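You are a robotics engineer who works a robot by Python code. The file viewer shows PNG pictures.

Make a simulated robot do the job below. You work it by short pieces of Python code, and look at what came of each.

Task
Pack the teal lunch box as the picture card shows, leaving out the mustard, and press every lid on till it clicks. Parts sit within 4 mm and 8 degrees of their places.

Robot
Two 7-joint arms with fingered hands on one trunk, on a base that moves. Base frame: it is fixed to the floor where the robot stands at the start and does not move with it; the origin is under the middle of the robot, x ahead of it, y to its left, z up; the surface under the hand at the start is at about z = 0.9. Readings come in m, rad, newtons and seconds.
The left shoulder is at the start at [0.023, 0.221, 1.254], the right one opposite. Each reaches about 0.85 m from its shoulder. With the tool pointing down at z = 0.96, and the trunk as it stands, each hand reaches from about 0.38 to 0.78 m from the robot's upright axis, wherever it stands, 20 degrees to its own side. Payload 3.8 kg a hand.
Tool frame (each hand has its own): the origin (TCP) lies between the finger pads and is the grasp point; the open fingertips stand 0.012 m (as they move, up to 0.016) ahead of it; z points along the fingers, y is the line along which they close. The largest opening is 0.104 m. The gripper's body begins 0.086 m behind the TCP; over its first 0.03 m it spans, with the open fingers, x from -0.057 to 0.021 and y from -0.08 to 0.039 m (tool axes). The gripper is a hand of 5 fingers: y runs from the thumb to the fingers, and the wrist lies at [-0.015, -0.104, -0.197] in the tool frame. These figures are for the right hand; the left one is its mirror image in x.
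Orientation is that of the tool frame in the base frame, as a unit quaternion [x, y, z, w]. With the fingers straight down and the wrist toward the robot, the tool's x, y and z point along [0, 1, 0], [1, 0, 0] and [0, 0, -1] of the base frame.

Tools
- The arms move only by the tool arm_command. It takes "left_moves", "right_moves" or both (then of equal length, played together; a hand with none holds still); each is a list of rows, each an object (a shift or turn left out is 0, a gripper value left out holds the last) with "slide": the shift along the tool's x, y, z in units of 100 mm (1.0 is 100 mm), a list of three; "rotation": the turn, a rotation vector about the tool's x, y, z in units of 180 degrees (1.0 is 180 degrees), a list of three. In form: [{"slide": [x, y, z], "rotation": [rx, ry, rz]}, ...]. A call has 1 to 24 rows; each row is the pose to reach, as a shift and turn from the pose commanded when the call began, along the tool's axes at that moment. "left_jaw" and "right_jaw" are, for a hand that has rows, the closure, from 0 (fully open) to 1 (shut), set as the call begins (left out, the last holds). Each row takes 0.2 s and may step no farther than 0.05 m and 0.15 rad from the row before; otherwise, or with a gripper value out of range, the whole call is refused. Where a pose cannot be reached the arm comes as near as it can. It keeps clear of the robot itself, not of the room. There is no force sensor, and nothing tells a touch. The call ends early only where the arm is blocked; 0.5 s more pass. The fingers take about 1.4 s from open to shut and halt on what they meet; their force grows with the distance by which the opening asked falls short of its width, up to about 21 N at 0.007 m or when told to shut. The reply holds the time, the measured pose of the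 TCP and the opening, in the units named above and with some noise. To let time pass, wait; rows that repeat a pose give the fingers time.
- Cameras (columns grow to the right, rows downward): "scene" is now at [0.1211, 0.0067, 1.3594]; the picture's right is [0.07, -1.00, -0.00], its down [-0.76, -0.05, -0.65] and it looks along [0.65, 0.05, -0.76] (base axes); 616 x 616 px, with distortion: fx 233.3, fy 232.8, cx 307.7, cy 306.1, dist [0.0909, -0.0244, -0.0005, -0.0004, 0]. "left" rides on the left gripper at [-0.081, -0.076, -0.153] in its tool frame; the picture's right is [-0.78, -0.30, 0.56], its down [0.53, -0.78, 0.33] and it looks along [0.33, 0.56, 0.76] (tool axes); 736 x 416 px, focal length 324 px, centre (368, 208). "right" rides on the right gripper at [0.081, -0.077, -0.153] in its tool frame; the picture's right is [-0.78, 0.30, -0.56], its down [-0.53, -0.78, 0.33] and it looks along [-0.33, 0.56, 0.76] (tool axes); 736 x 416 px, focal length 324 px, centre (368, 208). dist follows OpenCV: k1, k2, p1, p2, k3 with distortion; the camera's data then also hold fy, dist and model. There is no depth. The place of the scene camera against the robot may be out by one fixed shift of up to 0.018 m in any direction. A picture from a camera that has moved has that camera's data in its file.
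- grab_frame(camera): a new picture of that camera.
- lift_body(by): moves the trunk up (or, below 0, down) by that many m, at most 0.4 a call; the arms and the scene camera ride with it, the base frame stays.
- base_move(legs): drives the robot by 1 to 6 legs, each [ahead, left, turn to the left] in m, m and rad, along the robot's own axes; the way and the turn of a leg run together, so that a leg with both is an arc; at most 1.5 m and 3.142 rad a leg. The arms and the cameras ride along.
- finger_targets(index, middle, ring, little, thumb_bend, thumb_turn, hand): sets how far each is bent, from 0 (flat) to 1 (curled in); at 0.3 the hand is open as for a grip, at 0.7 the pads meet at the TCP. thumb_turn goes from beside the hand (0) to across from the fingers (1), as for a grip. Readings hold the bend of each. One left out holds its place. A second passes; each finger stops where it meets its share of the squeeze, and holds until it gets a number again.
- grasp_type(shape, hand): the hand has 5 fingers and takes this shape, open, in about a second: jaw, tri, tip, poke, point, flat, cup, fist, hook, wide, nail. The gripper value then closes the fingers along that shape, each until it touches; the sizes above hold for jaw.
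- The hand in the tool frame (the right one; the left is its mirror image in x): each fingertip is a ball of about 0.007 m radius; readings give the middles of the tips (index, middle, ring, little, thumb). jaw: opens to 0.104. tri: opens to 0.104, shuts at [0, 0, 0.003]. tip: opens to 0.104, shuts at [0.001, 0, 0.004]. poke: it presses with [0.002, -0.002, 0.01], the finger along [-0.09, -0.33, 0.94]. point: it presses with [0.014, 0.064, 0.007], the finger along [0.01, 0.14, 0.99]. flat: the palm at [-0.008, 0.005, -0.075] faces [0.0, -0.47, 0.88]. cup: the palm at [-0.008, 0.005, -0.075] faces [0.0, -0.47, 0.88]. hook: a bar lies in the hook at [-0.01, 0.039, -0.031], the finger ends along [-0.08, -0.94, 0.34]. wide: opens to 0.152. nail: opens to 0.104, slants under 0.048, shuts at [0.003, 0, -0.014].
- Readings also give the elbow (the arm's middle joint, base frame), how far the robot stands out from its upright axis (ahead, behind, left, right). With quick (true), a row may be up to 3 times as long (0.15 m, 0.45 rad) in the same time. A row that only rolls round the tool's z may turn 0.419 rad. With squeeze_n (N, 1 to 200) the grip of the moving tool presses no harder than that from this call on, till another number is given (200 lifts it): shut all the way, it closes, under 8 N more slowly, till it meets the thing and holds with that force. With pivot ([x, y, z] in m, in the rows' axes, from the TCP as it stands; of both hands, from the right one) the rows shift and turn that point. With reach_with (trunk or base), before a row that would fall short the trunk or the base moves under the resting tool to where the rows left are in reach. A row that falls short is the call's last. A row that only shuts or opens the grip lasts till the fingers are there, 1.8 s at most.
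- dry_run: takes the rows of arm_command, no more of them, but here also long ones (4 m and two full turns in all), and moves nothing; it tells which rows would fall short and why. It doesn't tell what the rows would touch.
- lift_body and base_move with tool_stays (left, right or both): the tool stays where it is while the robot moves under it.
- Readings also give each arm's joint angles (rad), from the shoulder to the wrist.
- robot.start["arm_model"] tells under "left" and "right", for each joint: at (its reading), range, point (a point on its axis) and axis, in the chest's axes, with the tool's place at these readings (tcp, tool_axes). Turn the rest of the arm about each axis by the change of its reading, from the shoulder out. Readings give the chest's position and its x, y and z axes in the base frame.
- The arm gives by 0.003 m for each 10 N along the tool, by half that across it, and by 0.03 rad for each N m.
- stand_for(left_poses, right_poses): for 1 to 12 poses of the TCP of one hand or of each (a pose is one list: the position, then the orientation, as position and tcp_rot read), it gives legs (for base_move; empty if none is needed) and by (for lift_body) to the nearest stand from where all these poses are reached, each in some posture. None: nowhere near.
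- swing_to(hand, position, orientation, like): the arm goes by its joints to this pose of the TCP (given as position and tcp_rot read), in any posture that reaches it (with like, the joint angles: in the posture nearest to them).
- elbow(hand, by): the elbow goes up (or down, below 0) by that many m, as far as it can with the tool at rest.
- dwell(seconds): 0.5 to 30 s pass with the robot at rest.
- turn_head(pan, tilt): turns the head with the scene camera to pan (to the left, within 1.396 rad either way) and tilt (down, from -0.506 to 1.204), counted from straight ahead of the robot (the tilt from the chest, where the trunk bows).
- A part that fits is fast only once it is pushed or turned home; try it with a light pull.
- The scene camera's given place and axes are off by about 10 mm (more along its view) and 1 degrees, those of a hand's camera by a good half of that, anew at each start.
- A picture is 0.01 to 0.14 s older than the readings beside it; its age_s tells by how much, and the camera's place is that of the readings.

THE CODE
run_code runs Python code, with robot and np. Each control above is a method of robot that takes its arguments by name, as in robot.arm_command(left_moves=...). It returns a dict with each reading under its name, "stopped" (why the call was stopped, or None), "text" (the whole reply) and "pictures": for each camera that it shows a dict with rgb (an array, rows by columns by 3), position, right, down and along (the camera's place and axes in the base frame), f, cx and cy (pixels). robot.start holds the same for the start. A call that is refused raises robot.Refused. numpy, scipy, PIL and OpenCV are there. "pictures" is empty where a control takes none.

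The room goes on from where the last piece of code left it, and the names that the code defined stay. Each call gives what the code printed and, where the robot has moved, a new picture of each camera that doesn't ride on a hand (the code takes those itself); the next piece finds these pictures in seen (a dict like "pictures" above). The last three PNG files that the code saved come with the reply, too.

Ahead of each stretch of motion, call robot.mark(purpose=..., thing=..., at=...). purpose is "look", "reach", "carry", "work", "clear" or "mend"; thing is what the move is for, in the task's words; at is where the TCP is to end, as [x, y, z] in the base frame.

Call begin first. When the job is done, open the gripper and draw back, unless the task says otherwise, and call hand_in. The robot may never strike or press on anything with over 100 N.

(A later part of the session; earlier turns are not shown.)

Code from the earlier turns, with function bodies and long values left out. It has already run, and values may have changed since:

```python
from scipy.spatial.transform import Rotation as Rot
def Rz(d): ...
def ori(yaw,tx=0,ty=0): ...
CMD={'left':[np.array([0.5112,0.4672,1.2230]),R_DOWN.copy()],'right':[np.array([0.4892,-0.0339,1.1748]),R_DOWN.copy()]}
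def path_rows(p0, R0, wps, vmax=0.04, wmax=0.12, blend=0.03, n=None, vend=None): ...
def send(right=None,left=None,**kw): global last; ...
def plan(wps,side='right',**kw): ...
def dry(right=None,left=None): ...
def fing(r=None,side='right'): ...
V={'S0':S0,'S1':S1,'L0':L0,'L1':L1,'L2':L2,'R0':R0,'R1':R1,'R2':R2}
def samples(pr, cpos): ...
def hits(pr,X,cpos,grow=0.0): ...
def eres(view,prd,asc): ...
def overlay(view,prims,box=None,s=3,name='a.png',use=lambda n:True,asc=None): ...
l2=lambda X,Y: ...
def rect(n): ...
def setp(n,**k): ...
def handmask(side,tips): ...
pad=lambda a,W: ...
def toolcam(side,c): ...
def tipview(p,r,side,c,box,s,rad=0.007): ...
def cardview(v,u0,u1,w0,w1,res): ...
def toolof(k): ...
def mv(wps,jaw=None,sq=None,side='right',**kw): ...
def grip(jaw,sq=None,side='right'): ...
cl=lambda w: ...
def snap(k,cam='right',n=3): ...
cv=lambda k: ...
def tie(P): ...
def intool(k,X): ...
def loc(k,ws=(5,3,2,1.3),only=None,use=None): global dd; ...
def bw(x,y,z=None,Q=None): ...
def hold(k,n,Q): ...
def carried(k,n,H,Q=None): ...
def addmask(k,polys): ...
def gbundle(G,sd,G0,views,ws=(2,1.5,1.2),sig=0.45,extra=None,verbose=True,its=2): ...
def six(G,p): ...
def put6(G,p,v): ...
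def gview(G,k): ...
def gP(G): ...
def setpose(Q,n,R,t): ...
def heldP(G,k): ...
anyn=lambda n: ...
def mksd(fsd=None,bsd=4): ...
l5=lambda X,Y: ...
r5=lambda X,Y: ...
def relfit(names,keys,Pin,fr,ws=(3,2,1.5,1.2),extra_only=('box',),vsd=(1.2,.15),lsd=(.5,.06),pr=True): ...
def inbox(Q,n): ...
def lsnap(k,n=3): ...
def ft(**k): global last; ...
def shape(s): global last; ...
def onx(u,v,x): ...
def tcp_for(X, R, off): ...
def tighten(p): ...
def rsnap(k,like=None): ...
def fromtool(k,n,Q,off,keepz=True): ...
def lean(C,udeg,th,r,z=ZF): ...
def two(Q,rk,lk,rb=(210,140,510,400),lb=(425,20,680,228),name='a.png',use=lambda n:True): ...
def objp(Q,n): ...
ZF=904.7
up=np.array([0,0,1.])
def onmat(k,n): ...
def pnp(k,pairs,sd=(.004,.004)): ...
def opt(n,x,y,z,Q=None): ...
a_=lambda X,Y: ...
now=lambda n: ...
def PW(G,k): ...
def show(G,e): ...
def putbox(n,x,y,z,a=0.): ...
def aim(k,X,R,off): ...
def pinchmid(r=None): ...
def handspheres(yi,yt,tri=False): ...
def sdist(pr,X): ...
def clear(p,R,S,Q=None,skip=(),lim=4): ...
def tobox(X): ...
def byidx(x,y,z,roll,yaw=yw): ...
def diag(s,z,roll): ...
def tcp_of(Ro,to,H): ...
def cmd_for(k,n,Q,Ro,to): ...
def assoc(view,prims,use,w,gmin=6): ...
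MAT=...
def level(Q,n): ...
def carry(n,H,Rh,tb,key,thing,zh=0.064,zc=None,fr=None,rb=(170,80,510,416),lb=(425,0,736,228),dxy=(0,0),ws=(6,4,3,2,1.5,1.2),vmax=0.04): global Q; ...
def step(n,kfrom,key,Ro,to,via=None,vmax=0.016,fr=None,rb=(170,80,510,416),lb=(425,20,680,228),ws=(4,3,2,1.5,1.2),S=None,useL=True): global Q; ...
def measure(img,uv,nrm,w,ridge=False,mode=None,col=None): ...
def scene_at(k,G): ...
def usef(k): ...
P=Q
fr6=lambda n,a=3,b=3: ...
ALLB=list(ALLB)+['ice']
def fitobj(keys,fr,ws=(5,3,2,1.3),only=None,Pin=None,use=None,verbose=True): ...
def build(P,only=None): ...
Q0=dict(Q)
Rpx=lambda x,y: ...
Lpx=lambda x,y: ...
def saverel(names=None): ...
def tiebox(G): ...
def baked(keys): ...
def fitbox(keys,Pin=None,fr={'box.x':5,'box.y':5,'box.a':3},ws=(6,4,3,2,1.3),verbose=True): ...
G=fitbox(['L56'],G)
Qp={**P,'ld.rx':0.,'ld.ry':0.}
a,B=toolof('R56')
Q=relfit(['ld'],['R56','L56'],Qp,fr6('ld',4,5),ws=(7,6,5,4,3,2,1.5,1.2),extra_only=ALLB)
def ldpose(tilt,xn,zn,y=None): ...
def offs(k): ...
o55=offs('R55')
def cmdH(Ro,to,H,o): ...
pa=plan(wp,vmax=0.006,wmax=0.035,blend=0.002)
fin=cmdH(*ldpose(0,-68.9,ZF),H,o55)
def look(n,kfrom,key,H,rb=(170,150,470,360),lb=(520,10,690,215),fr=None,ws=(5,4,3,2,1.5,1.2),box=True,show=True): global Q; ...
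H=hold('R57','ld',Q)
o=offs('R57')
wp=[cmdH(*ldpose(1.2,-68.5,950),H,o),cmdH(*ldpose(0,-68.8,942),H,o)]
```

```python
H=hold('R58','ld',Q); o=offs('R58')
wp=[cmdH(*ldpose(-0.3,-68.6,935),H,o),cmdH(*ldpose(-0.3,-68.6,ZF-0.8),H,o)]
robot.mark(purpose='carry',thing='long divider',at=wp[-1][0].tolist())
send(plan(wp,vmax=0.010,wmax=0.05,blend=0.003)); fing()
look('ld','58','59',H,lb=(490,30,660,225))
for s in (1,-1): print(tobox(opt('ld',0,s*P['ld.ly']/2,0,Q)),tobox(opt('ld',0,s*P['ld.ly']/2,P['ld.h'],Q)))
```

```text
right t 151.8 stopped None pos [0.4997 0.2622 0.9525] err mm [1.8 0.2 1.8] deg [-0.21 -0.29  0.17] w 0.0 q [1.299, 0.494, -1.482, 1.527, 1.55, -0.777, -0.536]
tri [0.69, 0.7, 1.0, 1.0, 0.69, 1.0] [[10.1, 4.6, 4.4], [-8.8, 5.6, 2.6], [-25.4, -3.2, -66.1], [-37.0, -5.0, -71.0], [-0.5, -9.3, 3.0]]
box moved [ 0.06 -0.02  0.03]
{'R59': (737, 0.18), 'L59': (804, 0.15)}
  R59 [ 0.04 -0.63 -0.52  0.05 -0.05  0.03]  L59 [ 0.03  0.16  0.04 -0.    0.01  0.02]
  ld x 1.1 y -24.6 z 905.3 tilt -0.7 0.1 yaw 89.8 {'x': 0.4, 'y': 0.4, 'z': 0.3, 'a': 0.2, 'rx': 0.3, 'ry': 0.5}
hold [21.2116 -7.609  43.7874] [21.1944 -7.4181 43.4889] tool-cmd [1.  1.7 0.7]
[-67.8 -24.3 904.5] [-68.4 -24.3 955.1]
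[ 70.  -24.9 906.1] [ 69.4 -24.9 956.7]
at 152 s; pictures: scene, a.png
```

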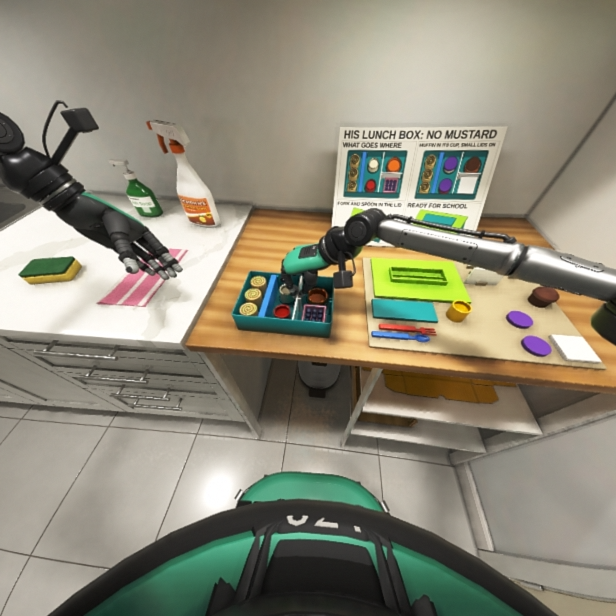

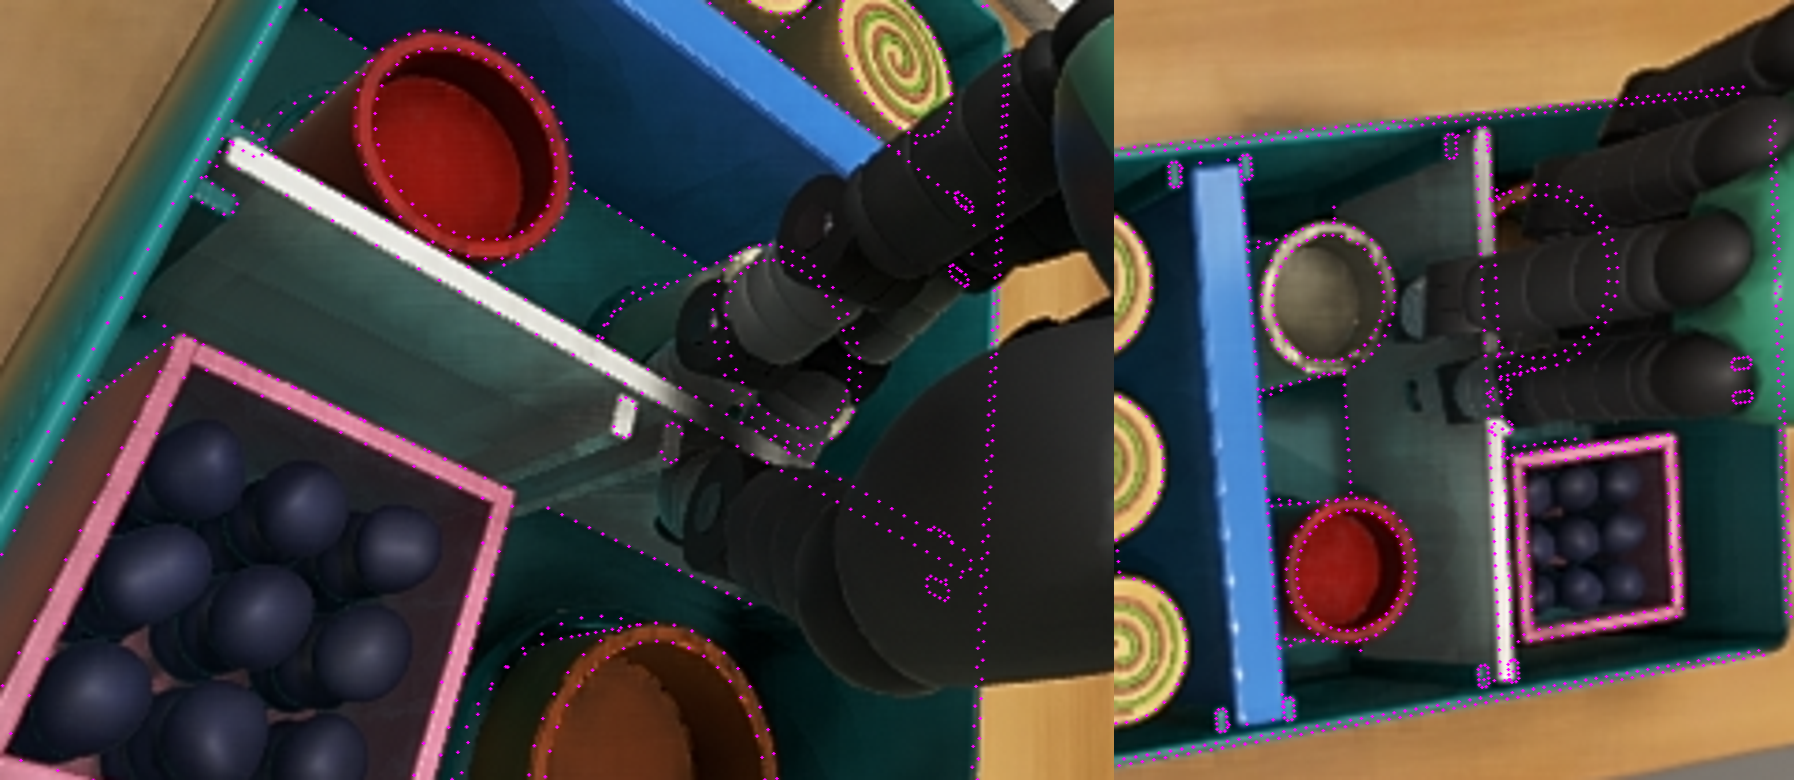

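```python
p0,R0_=CMD['right']
robot.mark(purpose='work',thing='long divider',at=(p0-up*0.003).tolist())
send([(p0-up*0.003,R0_)]); fing()
p0,R0_=CMD['right']
Rg=ori(P['sd.a']); X=opt('sd',0,0,P['sd.h']-6.5)*1000
g=tcp_for(X,Rg,(0,-1,3.5)); hov=g+up*0.036
pa=[(p0+up*0.002,R0_),(p0+up*0.006,R0_)]
CM=[CMD['right'][0].copy(),CMD['right'][1].copy()]
pa+=path_rows(pa[-1][0],R0_,[(np.r_[p0[:2],1.01],R0_),(np.r_[hov[:2],1.01],Rg),(hov,Rg)],blend=[0.025,0.02])
t=dry(pa+[(g,Rg)]); print(len(pa),t.split('\n')[0],g)
if t.startswith('every'):
    robot.mark(purpose='reach',thing='short divider',at=g.tolist())
    send(pa,right_jaw=cl(14)); fing()
    putbox('ld',0.8,-24.7,ZF,90); MAT.discard('ld')
    rsnap('R60','R51'); loc('R60',use=onmat)
    Q=fitobj(['R60'],{'sd.x':2,'sd.y':2,'sd.a':1,'sd.ry':2},Pin={**P,'sd.rx':0,'sd.ry':0})
    overlay(cv('R60'),build(Q),(170,110,510,400),4,'a.png')
    lsnap('L60'); G=fitbox(['L60'],ws=(3,2,1.3))
    Q2=relfit(['ld'],['L60'],{**P,'ld.rx':0.,'ld.ry':0.},{'ld.x':1,'ld.y':1,'ld.z':1,'ld.a':1,'ld.rx':1},extra_only=ALLB)
    overlay(cv('L60'),build(Q2),(425,40,690,228),6,'c.png')
```

```text
right t 152.5 stopped None pos [0.4986 0.2608 0.9496] err mm [ 0.7 -1.2  1.9] deg [-0.11 -0.31  0.29] w 0.0 q [1.293, 0.496, -1.48, 1.527, 1.548, -0.775, -0.539]
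tri [0.69, 0.7, 1.0, 1.0, 0.69, 1.0] [[10.1, 4.6, 4.4], [-8.8, 5.6, 2.6], [-25.4, -3.2, -66.1], [-37.0, -5.0, -71.0], [-0.5, -9.3, 3.0]]
18 every row is in reach [ 0.5948 -0.2009  0.9549]
right t 156.5 stopped None pos [ 0.5953 -0.2009  0.9913] err mm [ 0.5 -0.   0.4] deg [ 0.16 -0.17  0.08] w 0.0129 q [1.37, 1.148, -1.419, 1.41, 1.253, -0.867, 0.391]
tri [0.65, 0.65, 0.95, 0.96, 0.65, 1.0] [[9.0, 14.0, 3.9], [-9.4, 14.1, 4.3], [-25.8, -6.8, -54.7], [-35.6, -8.1, -62.3], [0.1, -14.8, 4.1]]
R60 dv [ 0.4 -0.  -0.4] [-0.08  0.03 -0.07] tool-cmd [1.4 1.2 0.3] [0.15 0.1  0.05]
{'R60': (82, 0.19)}
sd.x 593.98(0.3); sd.y -200.74(0.2); sd.a -2.38(0.4); sd.ry -0.20(0.4)
{'L60': (946, 0.15)}
box.x 482.56(0.1); box.y 287.95(0.1); box.a -3.07(0.0)
{'L60': (1000, 0.15)}
  L60 [-0.03  0.07  0.03  0.    0.    0.03]
  ld x 1.1 y -24.7 z 904.7 tilt 0.0 0.0 yaw 89.9 {'x': 0.6, 'y': 0.7, 'z': 0.7, 'a': 0.6, 'rx': 0.7}
at 157 s; pictures: scene, a.png, c.png
```

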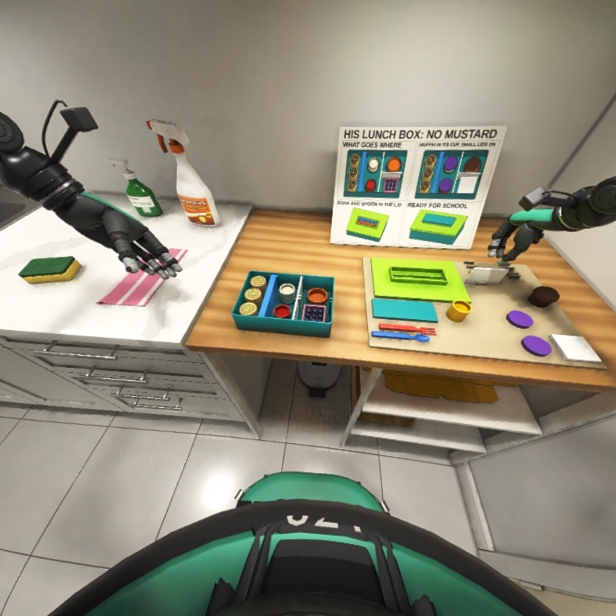

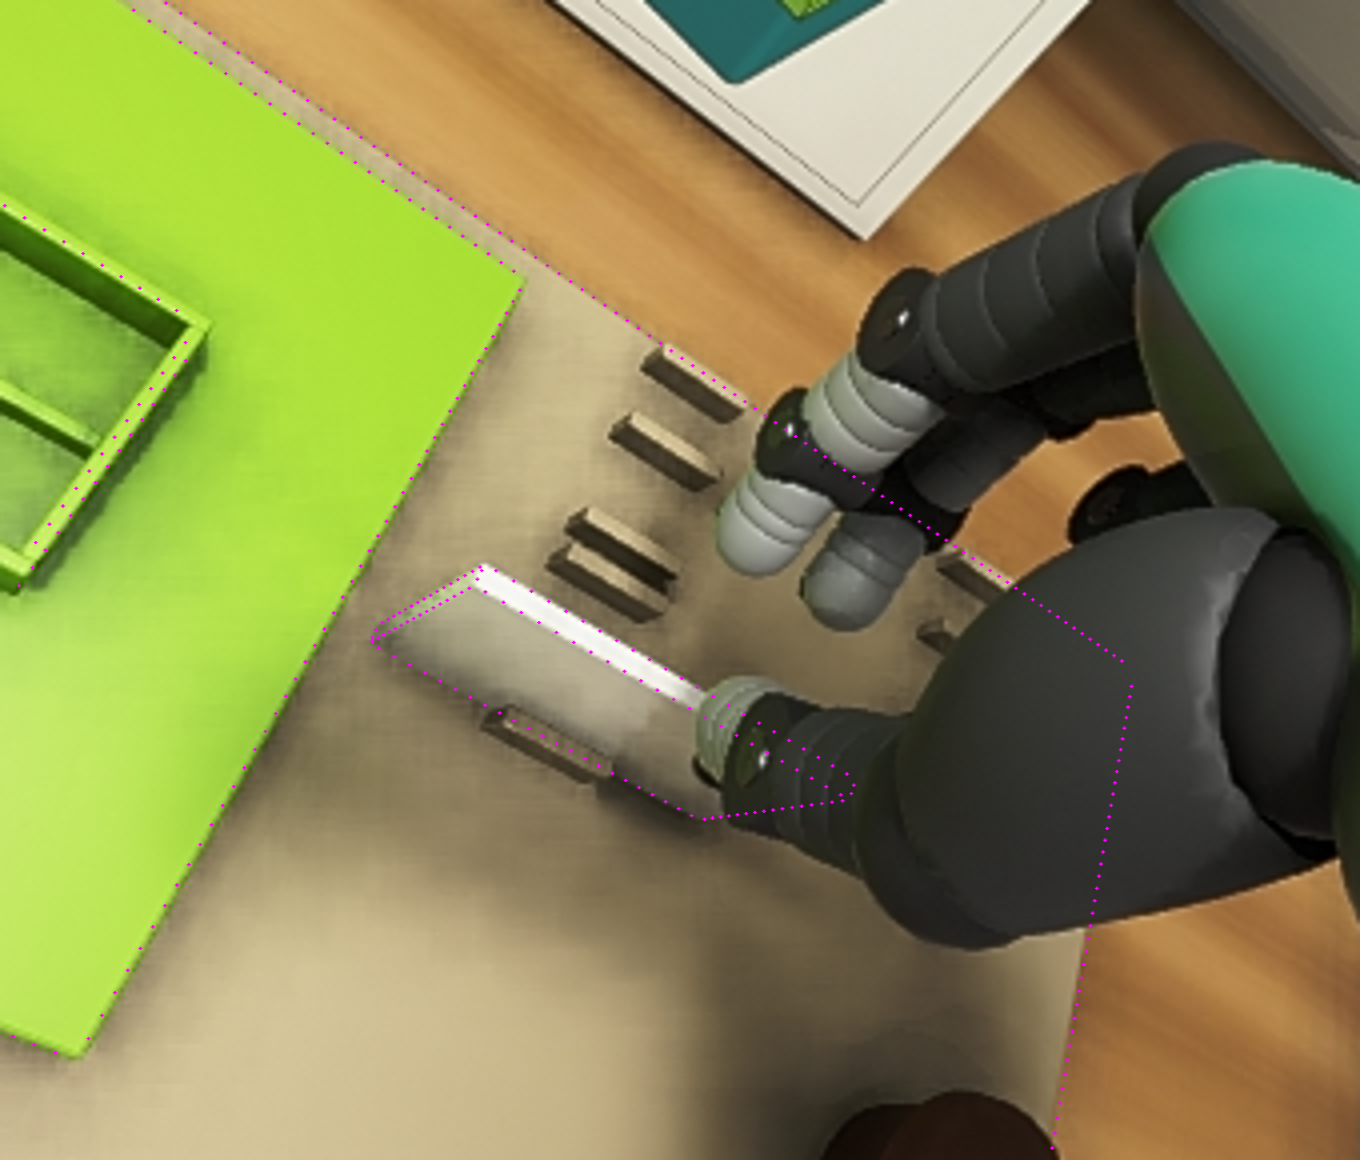

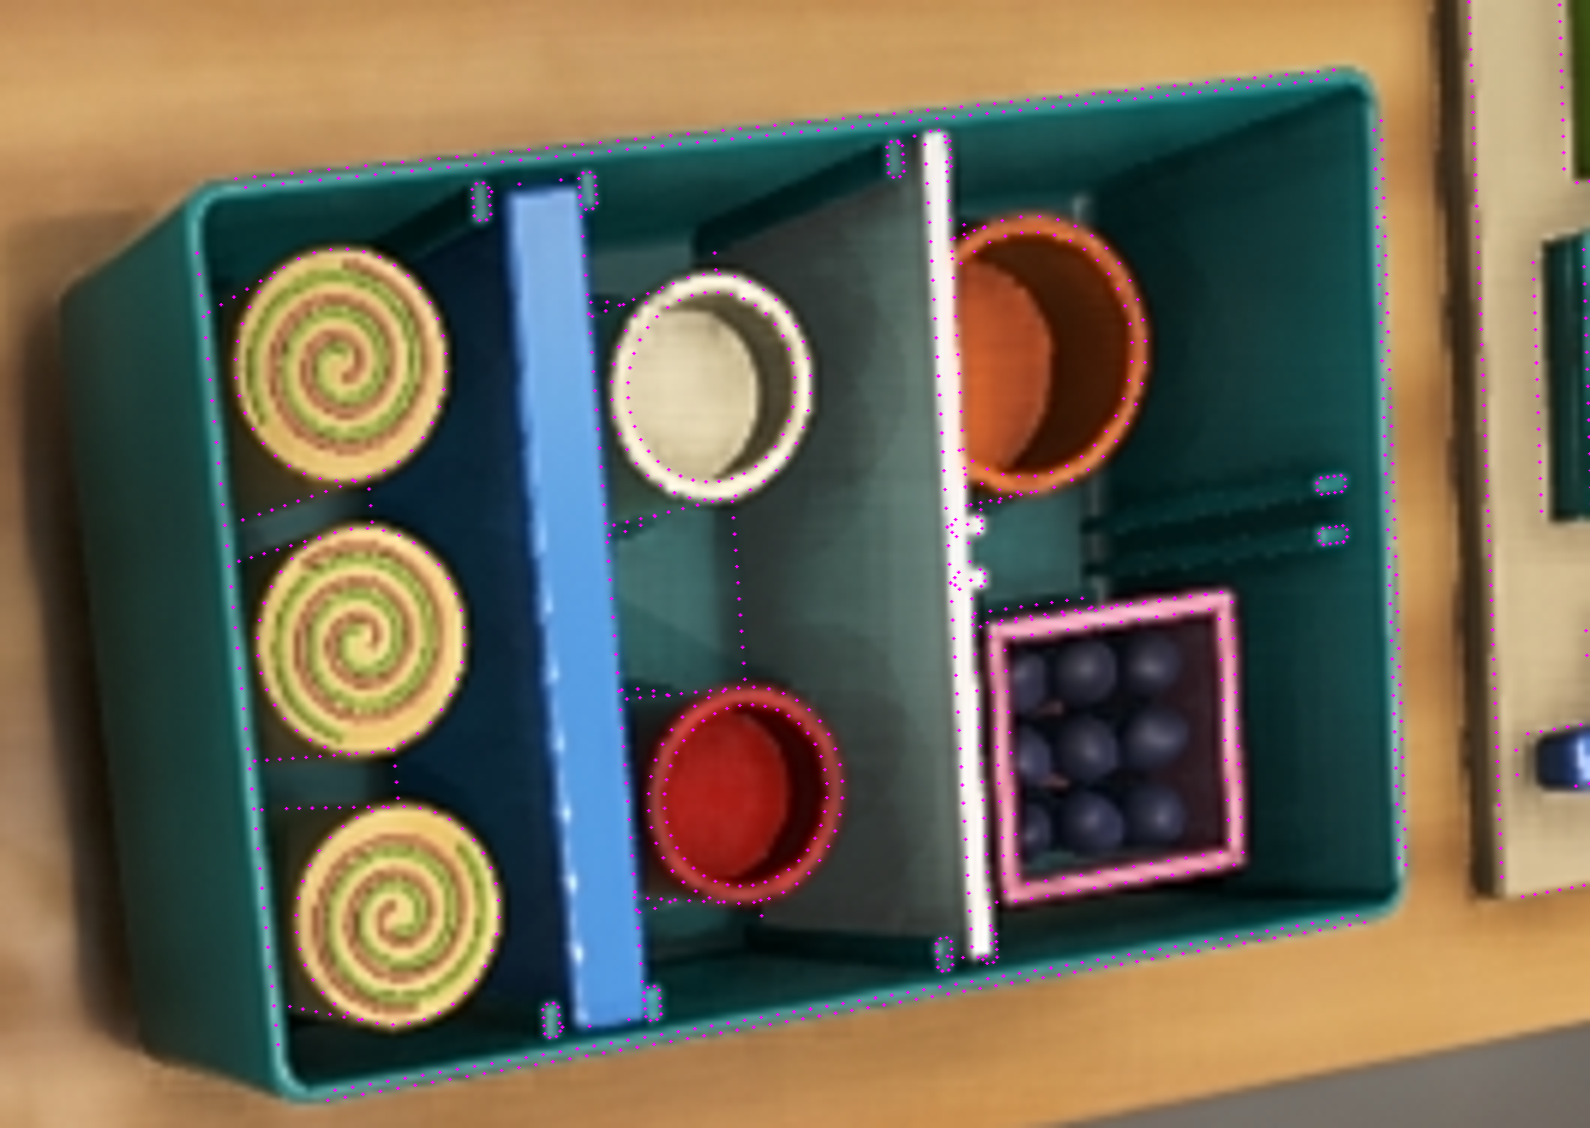

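```python
P.update(G); putbox('ld',1.05,-24.7,ZF,90); ALLB.append('ld'); saverel()
for k in ('sd.x','sd.y','sd.a'): P[k]=Q[k]
X=opt('sd',0,0,P['sd.h']-6.5)*1000; Rg=ori(P['sd.a'])
g=aim('R60',X,Rg,(0,-1,3.5)); print(g)
robot.mark(purpose='reach',thing='short divider',at=g.tolist())
mv([(g,Rg)],vmax=0.02)
rsnap('R61','R60'); loc('R61',use=onmat); print(intool('R61',X))
grip(1.0,8)
rsnap('R62','R61'); loc('R62',use=lambda k,n:onmat(k,n) and not n.startswith('sd'))
Q=fitobj(['R62'],fr6('sd',2,3),Pin={**P,'sd.rx':0,'sd.ry':0})
H=hold('R62','sd',Q); print(H[1]*1000,Rot.from_matrix(H[0]).as_euler('xyz',degrees=True))
overlay(cv('R62'),build(Q),(170,110,510,400),4,'a.png')
```

```text
[ 0.5935 -0.202   0.9546]
right t 157.5 stopped None pos [ 0.5944 -0.2019  0.9541] err mm [ 0.9  0.1 -0.5] deg [ 0.16 -0.17  0.11] w 0.0129 q [1.304, 1.131, -1.433, 1.377, 1.229, -0.789, 0.401]
R61 dv [0.6 1.1 1.2] [-0.12  0.04 -0.08] tool-cmd [ 1.3  1.2 -0.2] [0.06 0.1  0.14]
[ 0.0906 -0.8655  2.971 ]
right t 158.6 stopped None pos [ 0.5943 -0.2019  0.9543] err mm [ 0.8  0.1 -0.3] deg [ 0.16 -0.17  0.11] w 0.0002 q [1.304, 1.131, -1.433, 1.379, 1.229, -0.789, 0.403]
tri [0.68, 0.69, 0.96, 0.97, 0.7, 1.0] [[8.7, 8.9, 4.4], [-8.4, 8.1, 3.8], [-25.2, -6.7, -56.4], [-36.3, -7.7, -63.3], [-0.1, -5.8, 3.3]]
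R62 dv [0.4 1.2 1.2] [-0.09  0.06 -0.05] tool-cmd [ 1.1  1.2 -0.1] [0.06 0.02 0.11]
{'R62': (51, 0.23)}
sd.x 593.23(0.5); sd.y -200.49(0.5); sd.z 906.97(1.3); sd.a -4.21(0.7); sd.rx -1.35(1.0); sd.ry 0.31(2.0)
[ 0.2626 -1.4151 47.5818] [178.5915  -0.283   91.9415]
at 159 s; pictures: scene, a.png
```

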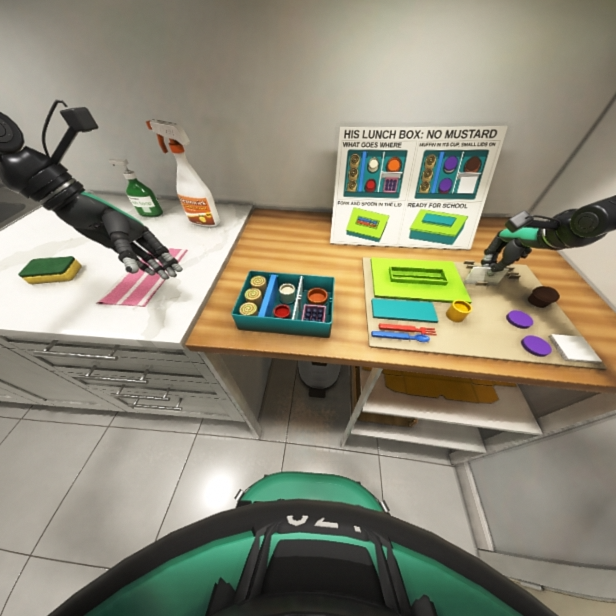

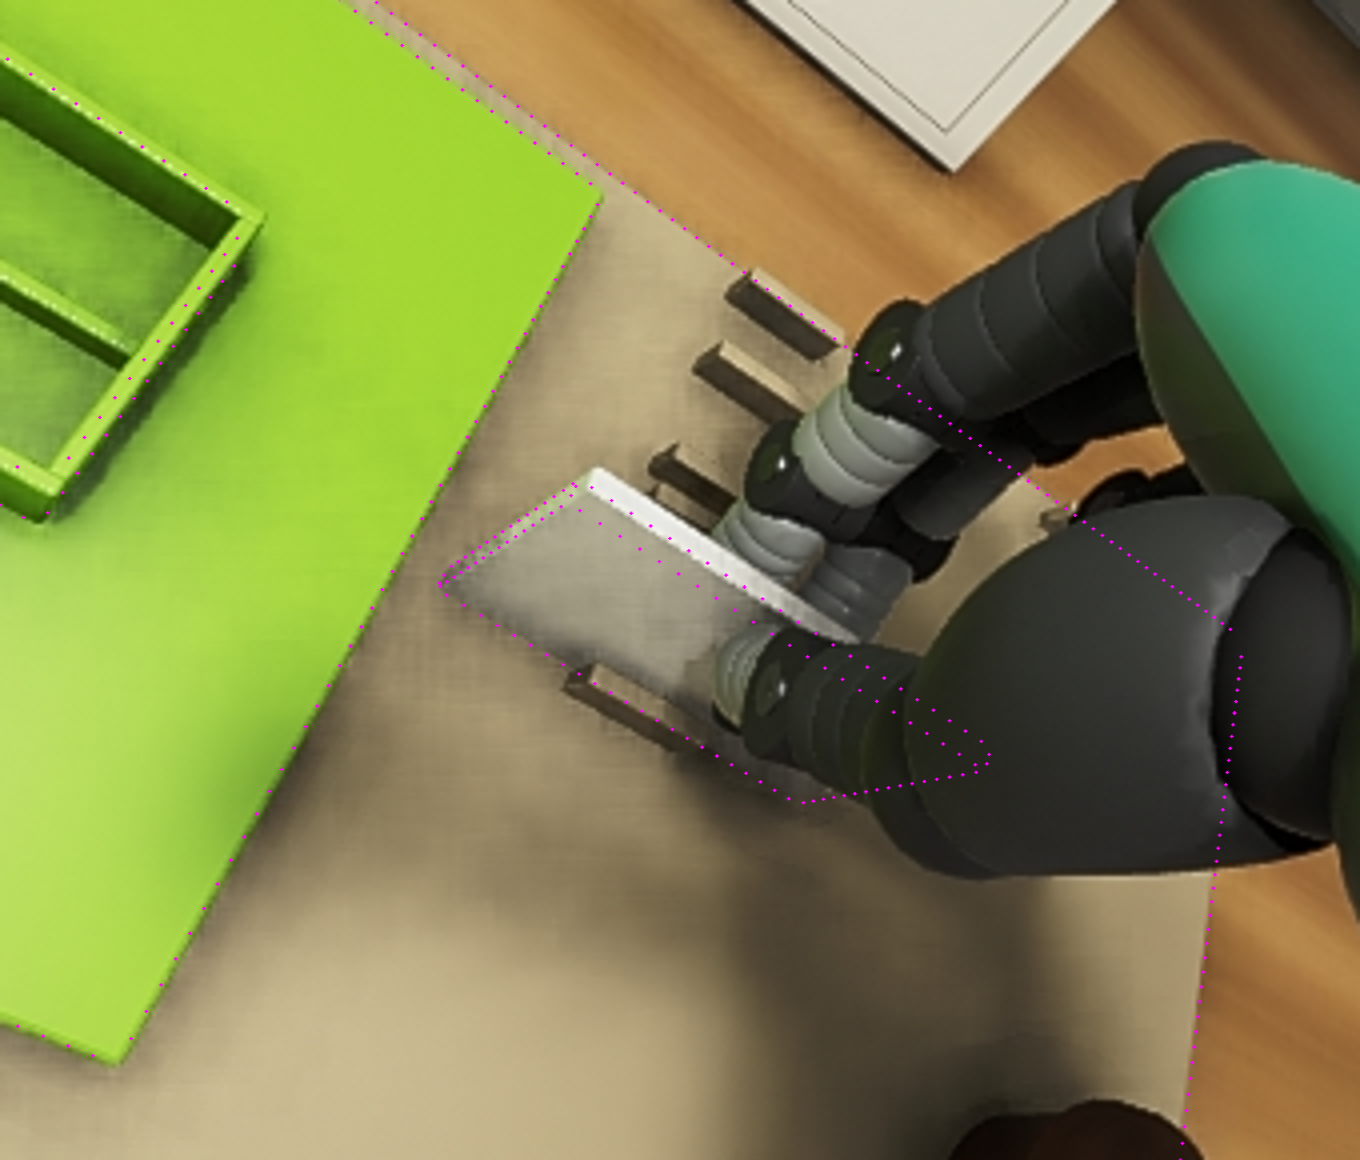

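```python
Q=fitobj(['R62'],{'sd.x':1,'sd.y':.5,'sd.z':.5,'sd.a':2,'sd.rx':.5,'sd.ry':3},Pin={**P,'sd.rx':0,'sd.ry':3.5},ws=(3,2,1.3))
H=hold('R62','sd',Q); print(H[1]*1000,Rot.from_matrix(H[0]).as_euler('xyz',degrees=True))
overlay(cv('R62'),build(Q),(260,200,440,330),8,'b.png')
xs=0.5; yr=-(P['box.ly']/2-P['box.t']); yl=-24.7-1.95; print('gap',yl-yr,P['sd.ly'])
def sdpose(tilt,yrt,zr,x=0.5,yaw=0.):
    # right bottom corner at (x,yrt,zr); tilt>0 raises the left end
    Ro=Rz(P['box.a']+yaw)@Rot.from_euler('x',tilt,degrees=True).as_matrix()
    return Ro,bw(x,yrt,zr)+Ro@np.array([0,P['sd.ly']/2,0])/1000
Ro,to=sdpose(3,yr+2.2,ZF); Rh=Ro@H[0].T
carry('sd',H,Rh,to-np.array([0.0008,0.0013,0]),'63','short divider',zh=0.058,zc=1.03,fr=fr6('sd',3,4),rb=(230,150,470,360),lb=(560,10,730,215))
```

```text
{'R62': (60, 0.31)}
sd.x 593.38(0.4); sd.y -200.55(0.3); sd.z 907.03(0.5); sd.a -3.48(0.9); sd.rx 0.01(0.4); sd.ry 3.85(0.6)
[ 0.2133 -1.2705 47.5202] [179.9513  -3.8259  91.2156]
gap 78.38398861739722 75.81559784203955
15 every row is in reach
right t 162.1 stopped None pos [0.4777 0.2181 1.0122] err mm [ 1.  -1.   0.1] deg [0.17 0.2  0.27] w 0.0002 q [1.407, 0.496, -1.513, 1.946, 0.677, -1.485, 1.513]
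tri [0.69, 0.69, 1.0, 1.0, 0.7, 1.0] [[9.8, 8.3, 4.3], [-9.1, 6.8, 3.7], [-25.2, -5.5, -64.9], [-37.4, -6.1, -71.6], [0.1, -6.4, 3.4]]
{'R63': (1180, 0.28), 'L63': (1017, 0.16)}
  R63 [-0.03 -0.95  1.67 -0.06 -0.05 -0.12]  L63 [ 0.06 -0.04  0.09  0.01  0.03  0.  ]
  sd x -0.5 y -65.2 z 966.5 tilt 3.5 0.4 yaw -0.5 {'x': 0.2, 'y': 0.3, 'z': 0.4, 'a': 0.3, 'rx': 0.4, 'ry': 0.3}
[ 0.8367 -2.0182 46.3963]
at 162 s; pictures: scene, b.png, a.png
```

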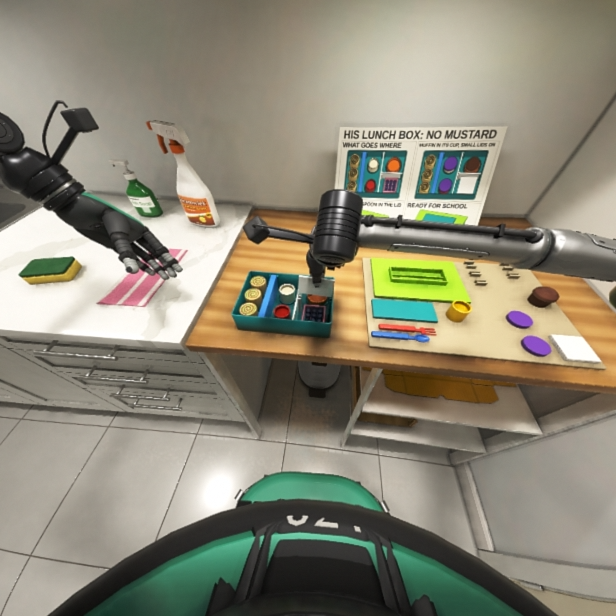

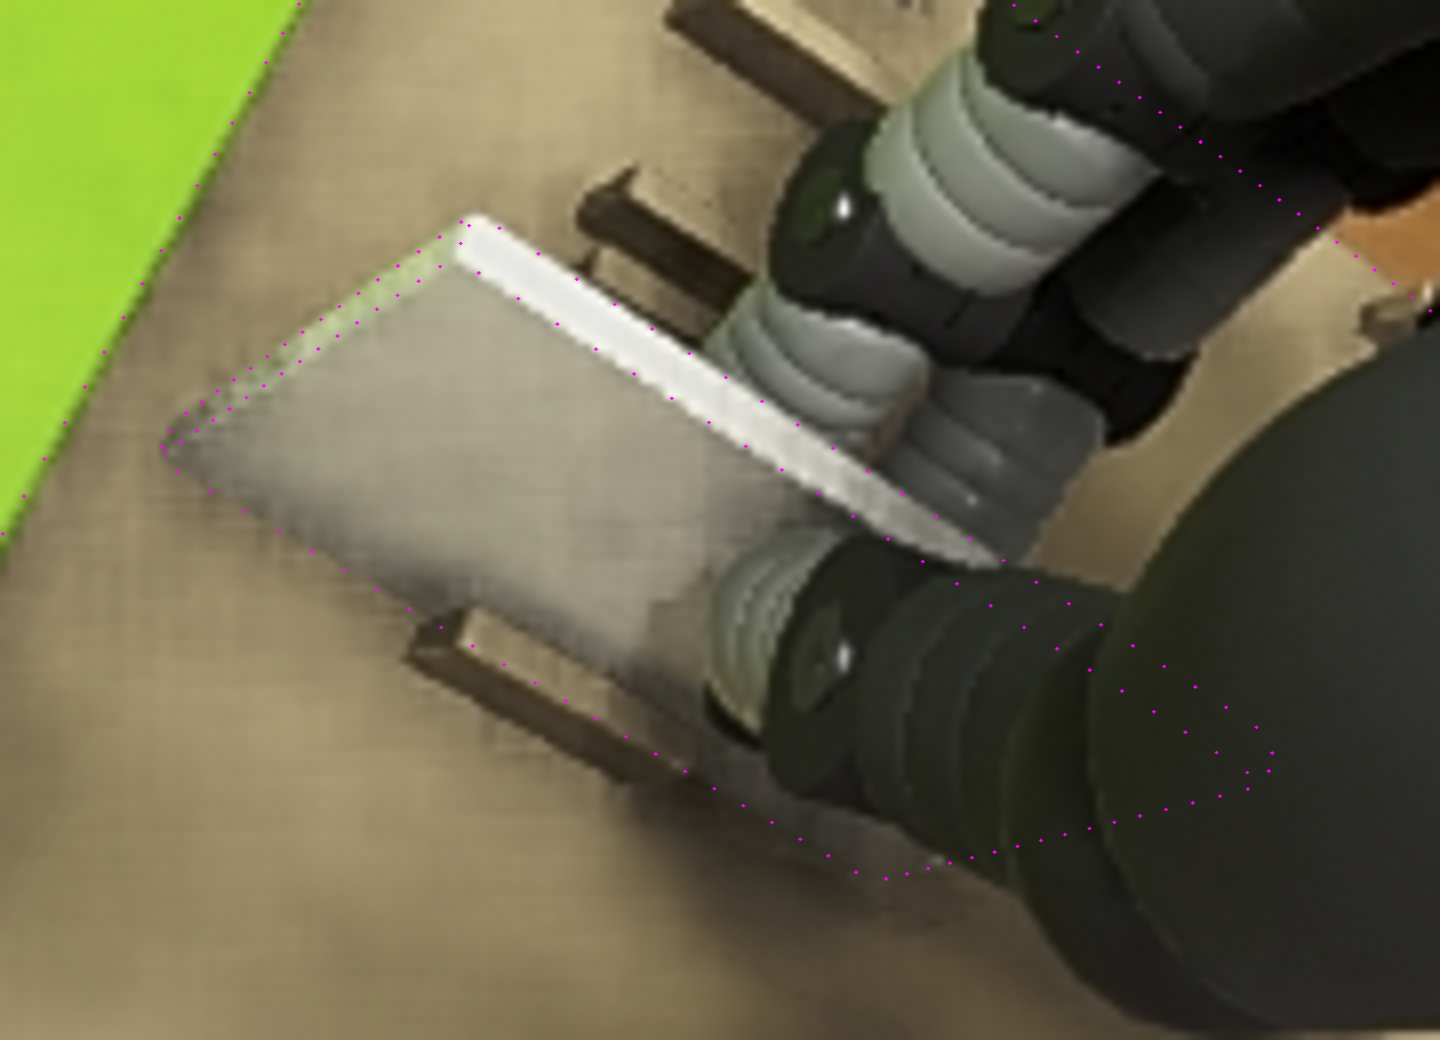

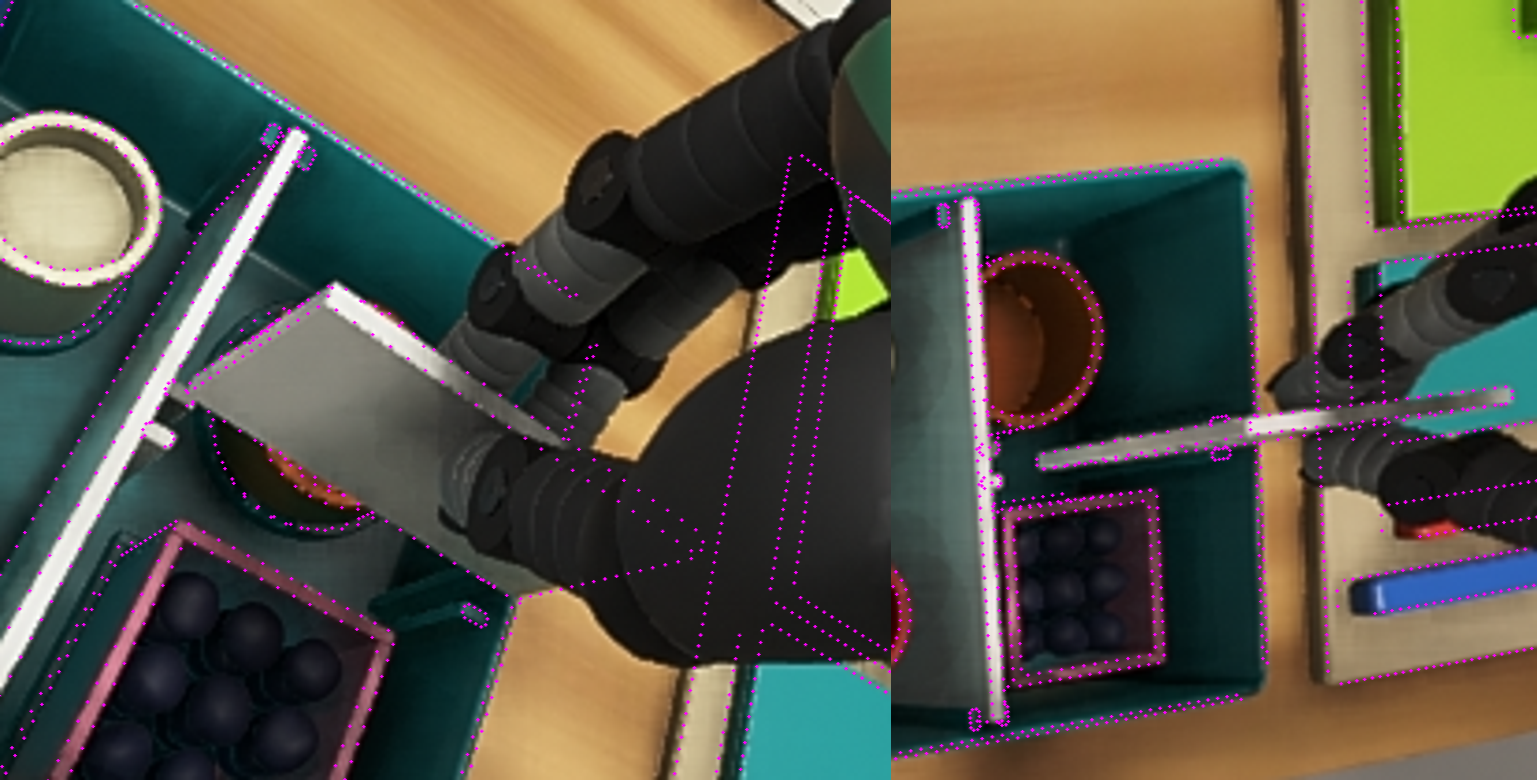

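```python
H=hold('R63','sd',Q); o=offs('R63')
wp=[cmdH(*sdpose(3.5,yr+2.4,959,0.0,-0.8),H,o),cmdH(*sdpose(3.5,yr+2.2,954.5,0.0,-0.8),H,o)]
pa=plan(wp,vmax=0.006,wmax=0.03,blend=0.002)
fin=cmdH(*sdpose(0,yr+1.2,ZF,0,-0.8),H,o); print(dry(pa+[fin]).split('\n')[0],clear(fin[0]+o[0],fin[1],handspheres(7.5,-6.5,True),skip=('sd',),lim=5))
robot.mark(purpose='carry',thing='short divider',at=fin[0].tolist())
send(pa); fing()
look('sd','63','64',H,rb=(230,150,470,360),lb=(560,10,730,215))
def sdc():
    for s in (1,-1): print(tobox(opt('sd',0,s*P['sd.ly']/2,0,Q)),tobox(opt('sd',0,s*P['sd.ly']/2,P['sd.h'],Q)))
sdc()
```

```text
every row is in reach {'thb-tub': 0.2, 'tnail-tub': 2.9}
right t 163.1 stopped None pos [0.4789 0.2196 1.0024] err mm [ 1.4  0.2 -0. ] deg [0.24 0.11 0.2 ] w 0.0002 q [1.389, 0.489, -1.529, 1.939, 0.644, -1.478, 1.531]
tri [0.69, 0.7, 1.0, 1.0, 0.7, 1.0] [[9.8, 8.3, 4.3], [-9.1, 6.8, 3.7], [-25.2, -5.5, -64.9], [-37.4, -6.1, -71.6], [0.1, -6.4, 3.4]]
box moved [-0.02 -0.03 -0.  ]
{'R64': (1168, 0.29), 'L64': (996, 0.17)}
  R64 [ 0.54  0.02  0.05 -0.05 -0.14 -0.26]  L64 [0.02 0.19 0.07 0.   0.01 0.  ]
  sd x 0.6 y -63.8 z 957.0 tilt 3.5 -0.2 yaw -1.1 {'x': 0.2, 'y': 0.3, 'z': 0.4, 'a': 0.3, 'rx': 0.5, 'ry': 0.3}
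hold [ 0.8367 -2.0182 46.3963] [ 0.8341 -2.0751 46.0122] tool-cmd [1.  1.5 0.5]
[  1.3 -26.  959.3] [   1.   -29.1 1010. ]
[  -0.1 -101.7  954.7] [  -0.4 -104.8 1005.4]
at 163 s; pictures: scene, a.png
```

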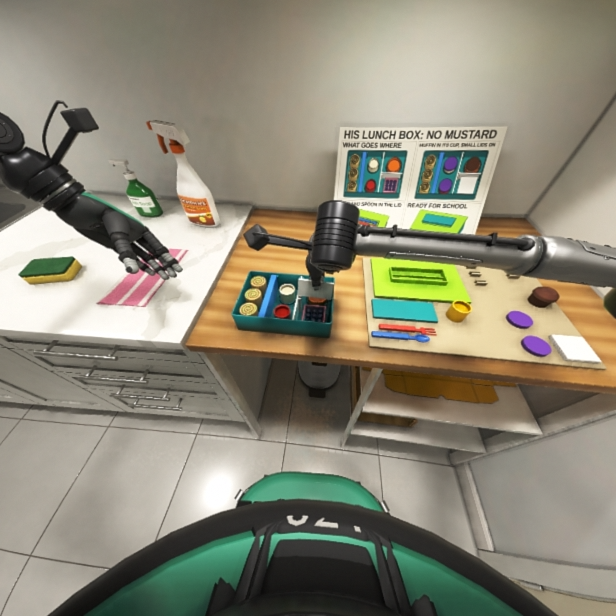

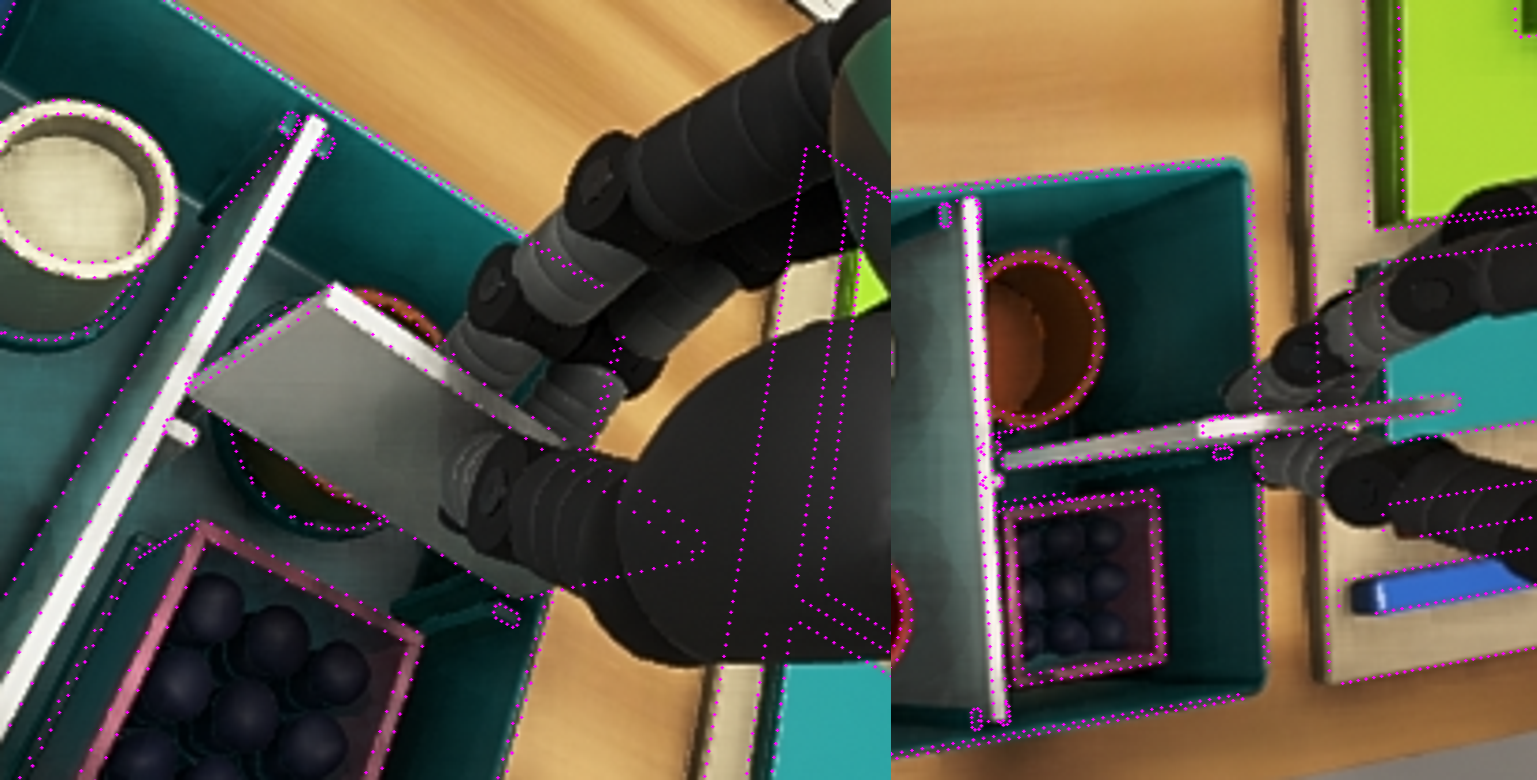

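```python
H=hold('R64','sd',Q); o=offs('R64')
wp=[cmdH(*sdpose(2.7,yr+0.9,954,0.0,-0.8),H,o),cmdH(*sdpose(1.0,yr+0.7,950.5,0.0,-0.8),H,o),cmdH(*sdpose(0,yr+1.1,944,0.0,-0.8),H,o)]
send(plan(wp,vmax=0.004,wmax=0.025,blend=0.001)); fing()
look('sd','64','65',H,rb=(230,150,470,360),lb=(560,10,730,215)); sdc()
```

```text
right t 164.8 stopped None pos [0.4787 0.2207 0.9899] err mm [1.  0.7 0.4] deg [ 0.21 -0.07  0.19] w 0.0002 q [1.401, 0.45, -1.574, 1.901, 0.639, -1.497, 1.52]
tri [0.69, 0.69, 1.0, 1.0, 0.7, 1.0] [[9.8, 8.3, 4.3], [-9.1, 6.8, 3.7], [-25.2, -5.5, -64.9], [-37.4, -6.1, -71.6], [0.1, -6.4, 3.4]]
box moved [-0.17  0.15 -0.01]
{'R65': (1142, 0.29), 'L65': (944, 0.16)}
  R65 [ 0.31  0.32  1.48 -0.05 -0.13 -0.19]  L65 [0.1  0.27 0.32 0.01 0.02 0.  ]
  sd x 1.1 y -66.5 z 943.8 tilt -0.3 -0.4 yaw -0.8 {'x': 0.3, 'y': 0.4, 'z': 0.5, 'a': 0.3, 'rx': 0.5, 'ry': 0.4}
hold [ 0.8341 -2.0751 46.0122] [ 0.5115 -1.81   46.3766] tool-cmd [1.1 1.3 0.7]
[  1.7 -28.6 943.6] [  1.3 -28.3 994.4]
[   0.6 -104.4  944.1] [   0.3 -104.1  994.9]
at 165 s; pictures: scene, a.png
```

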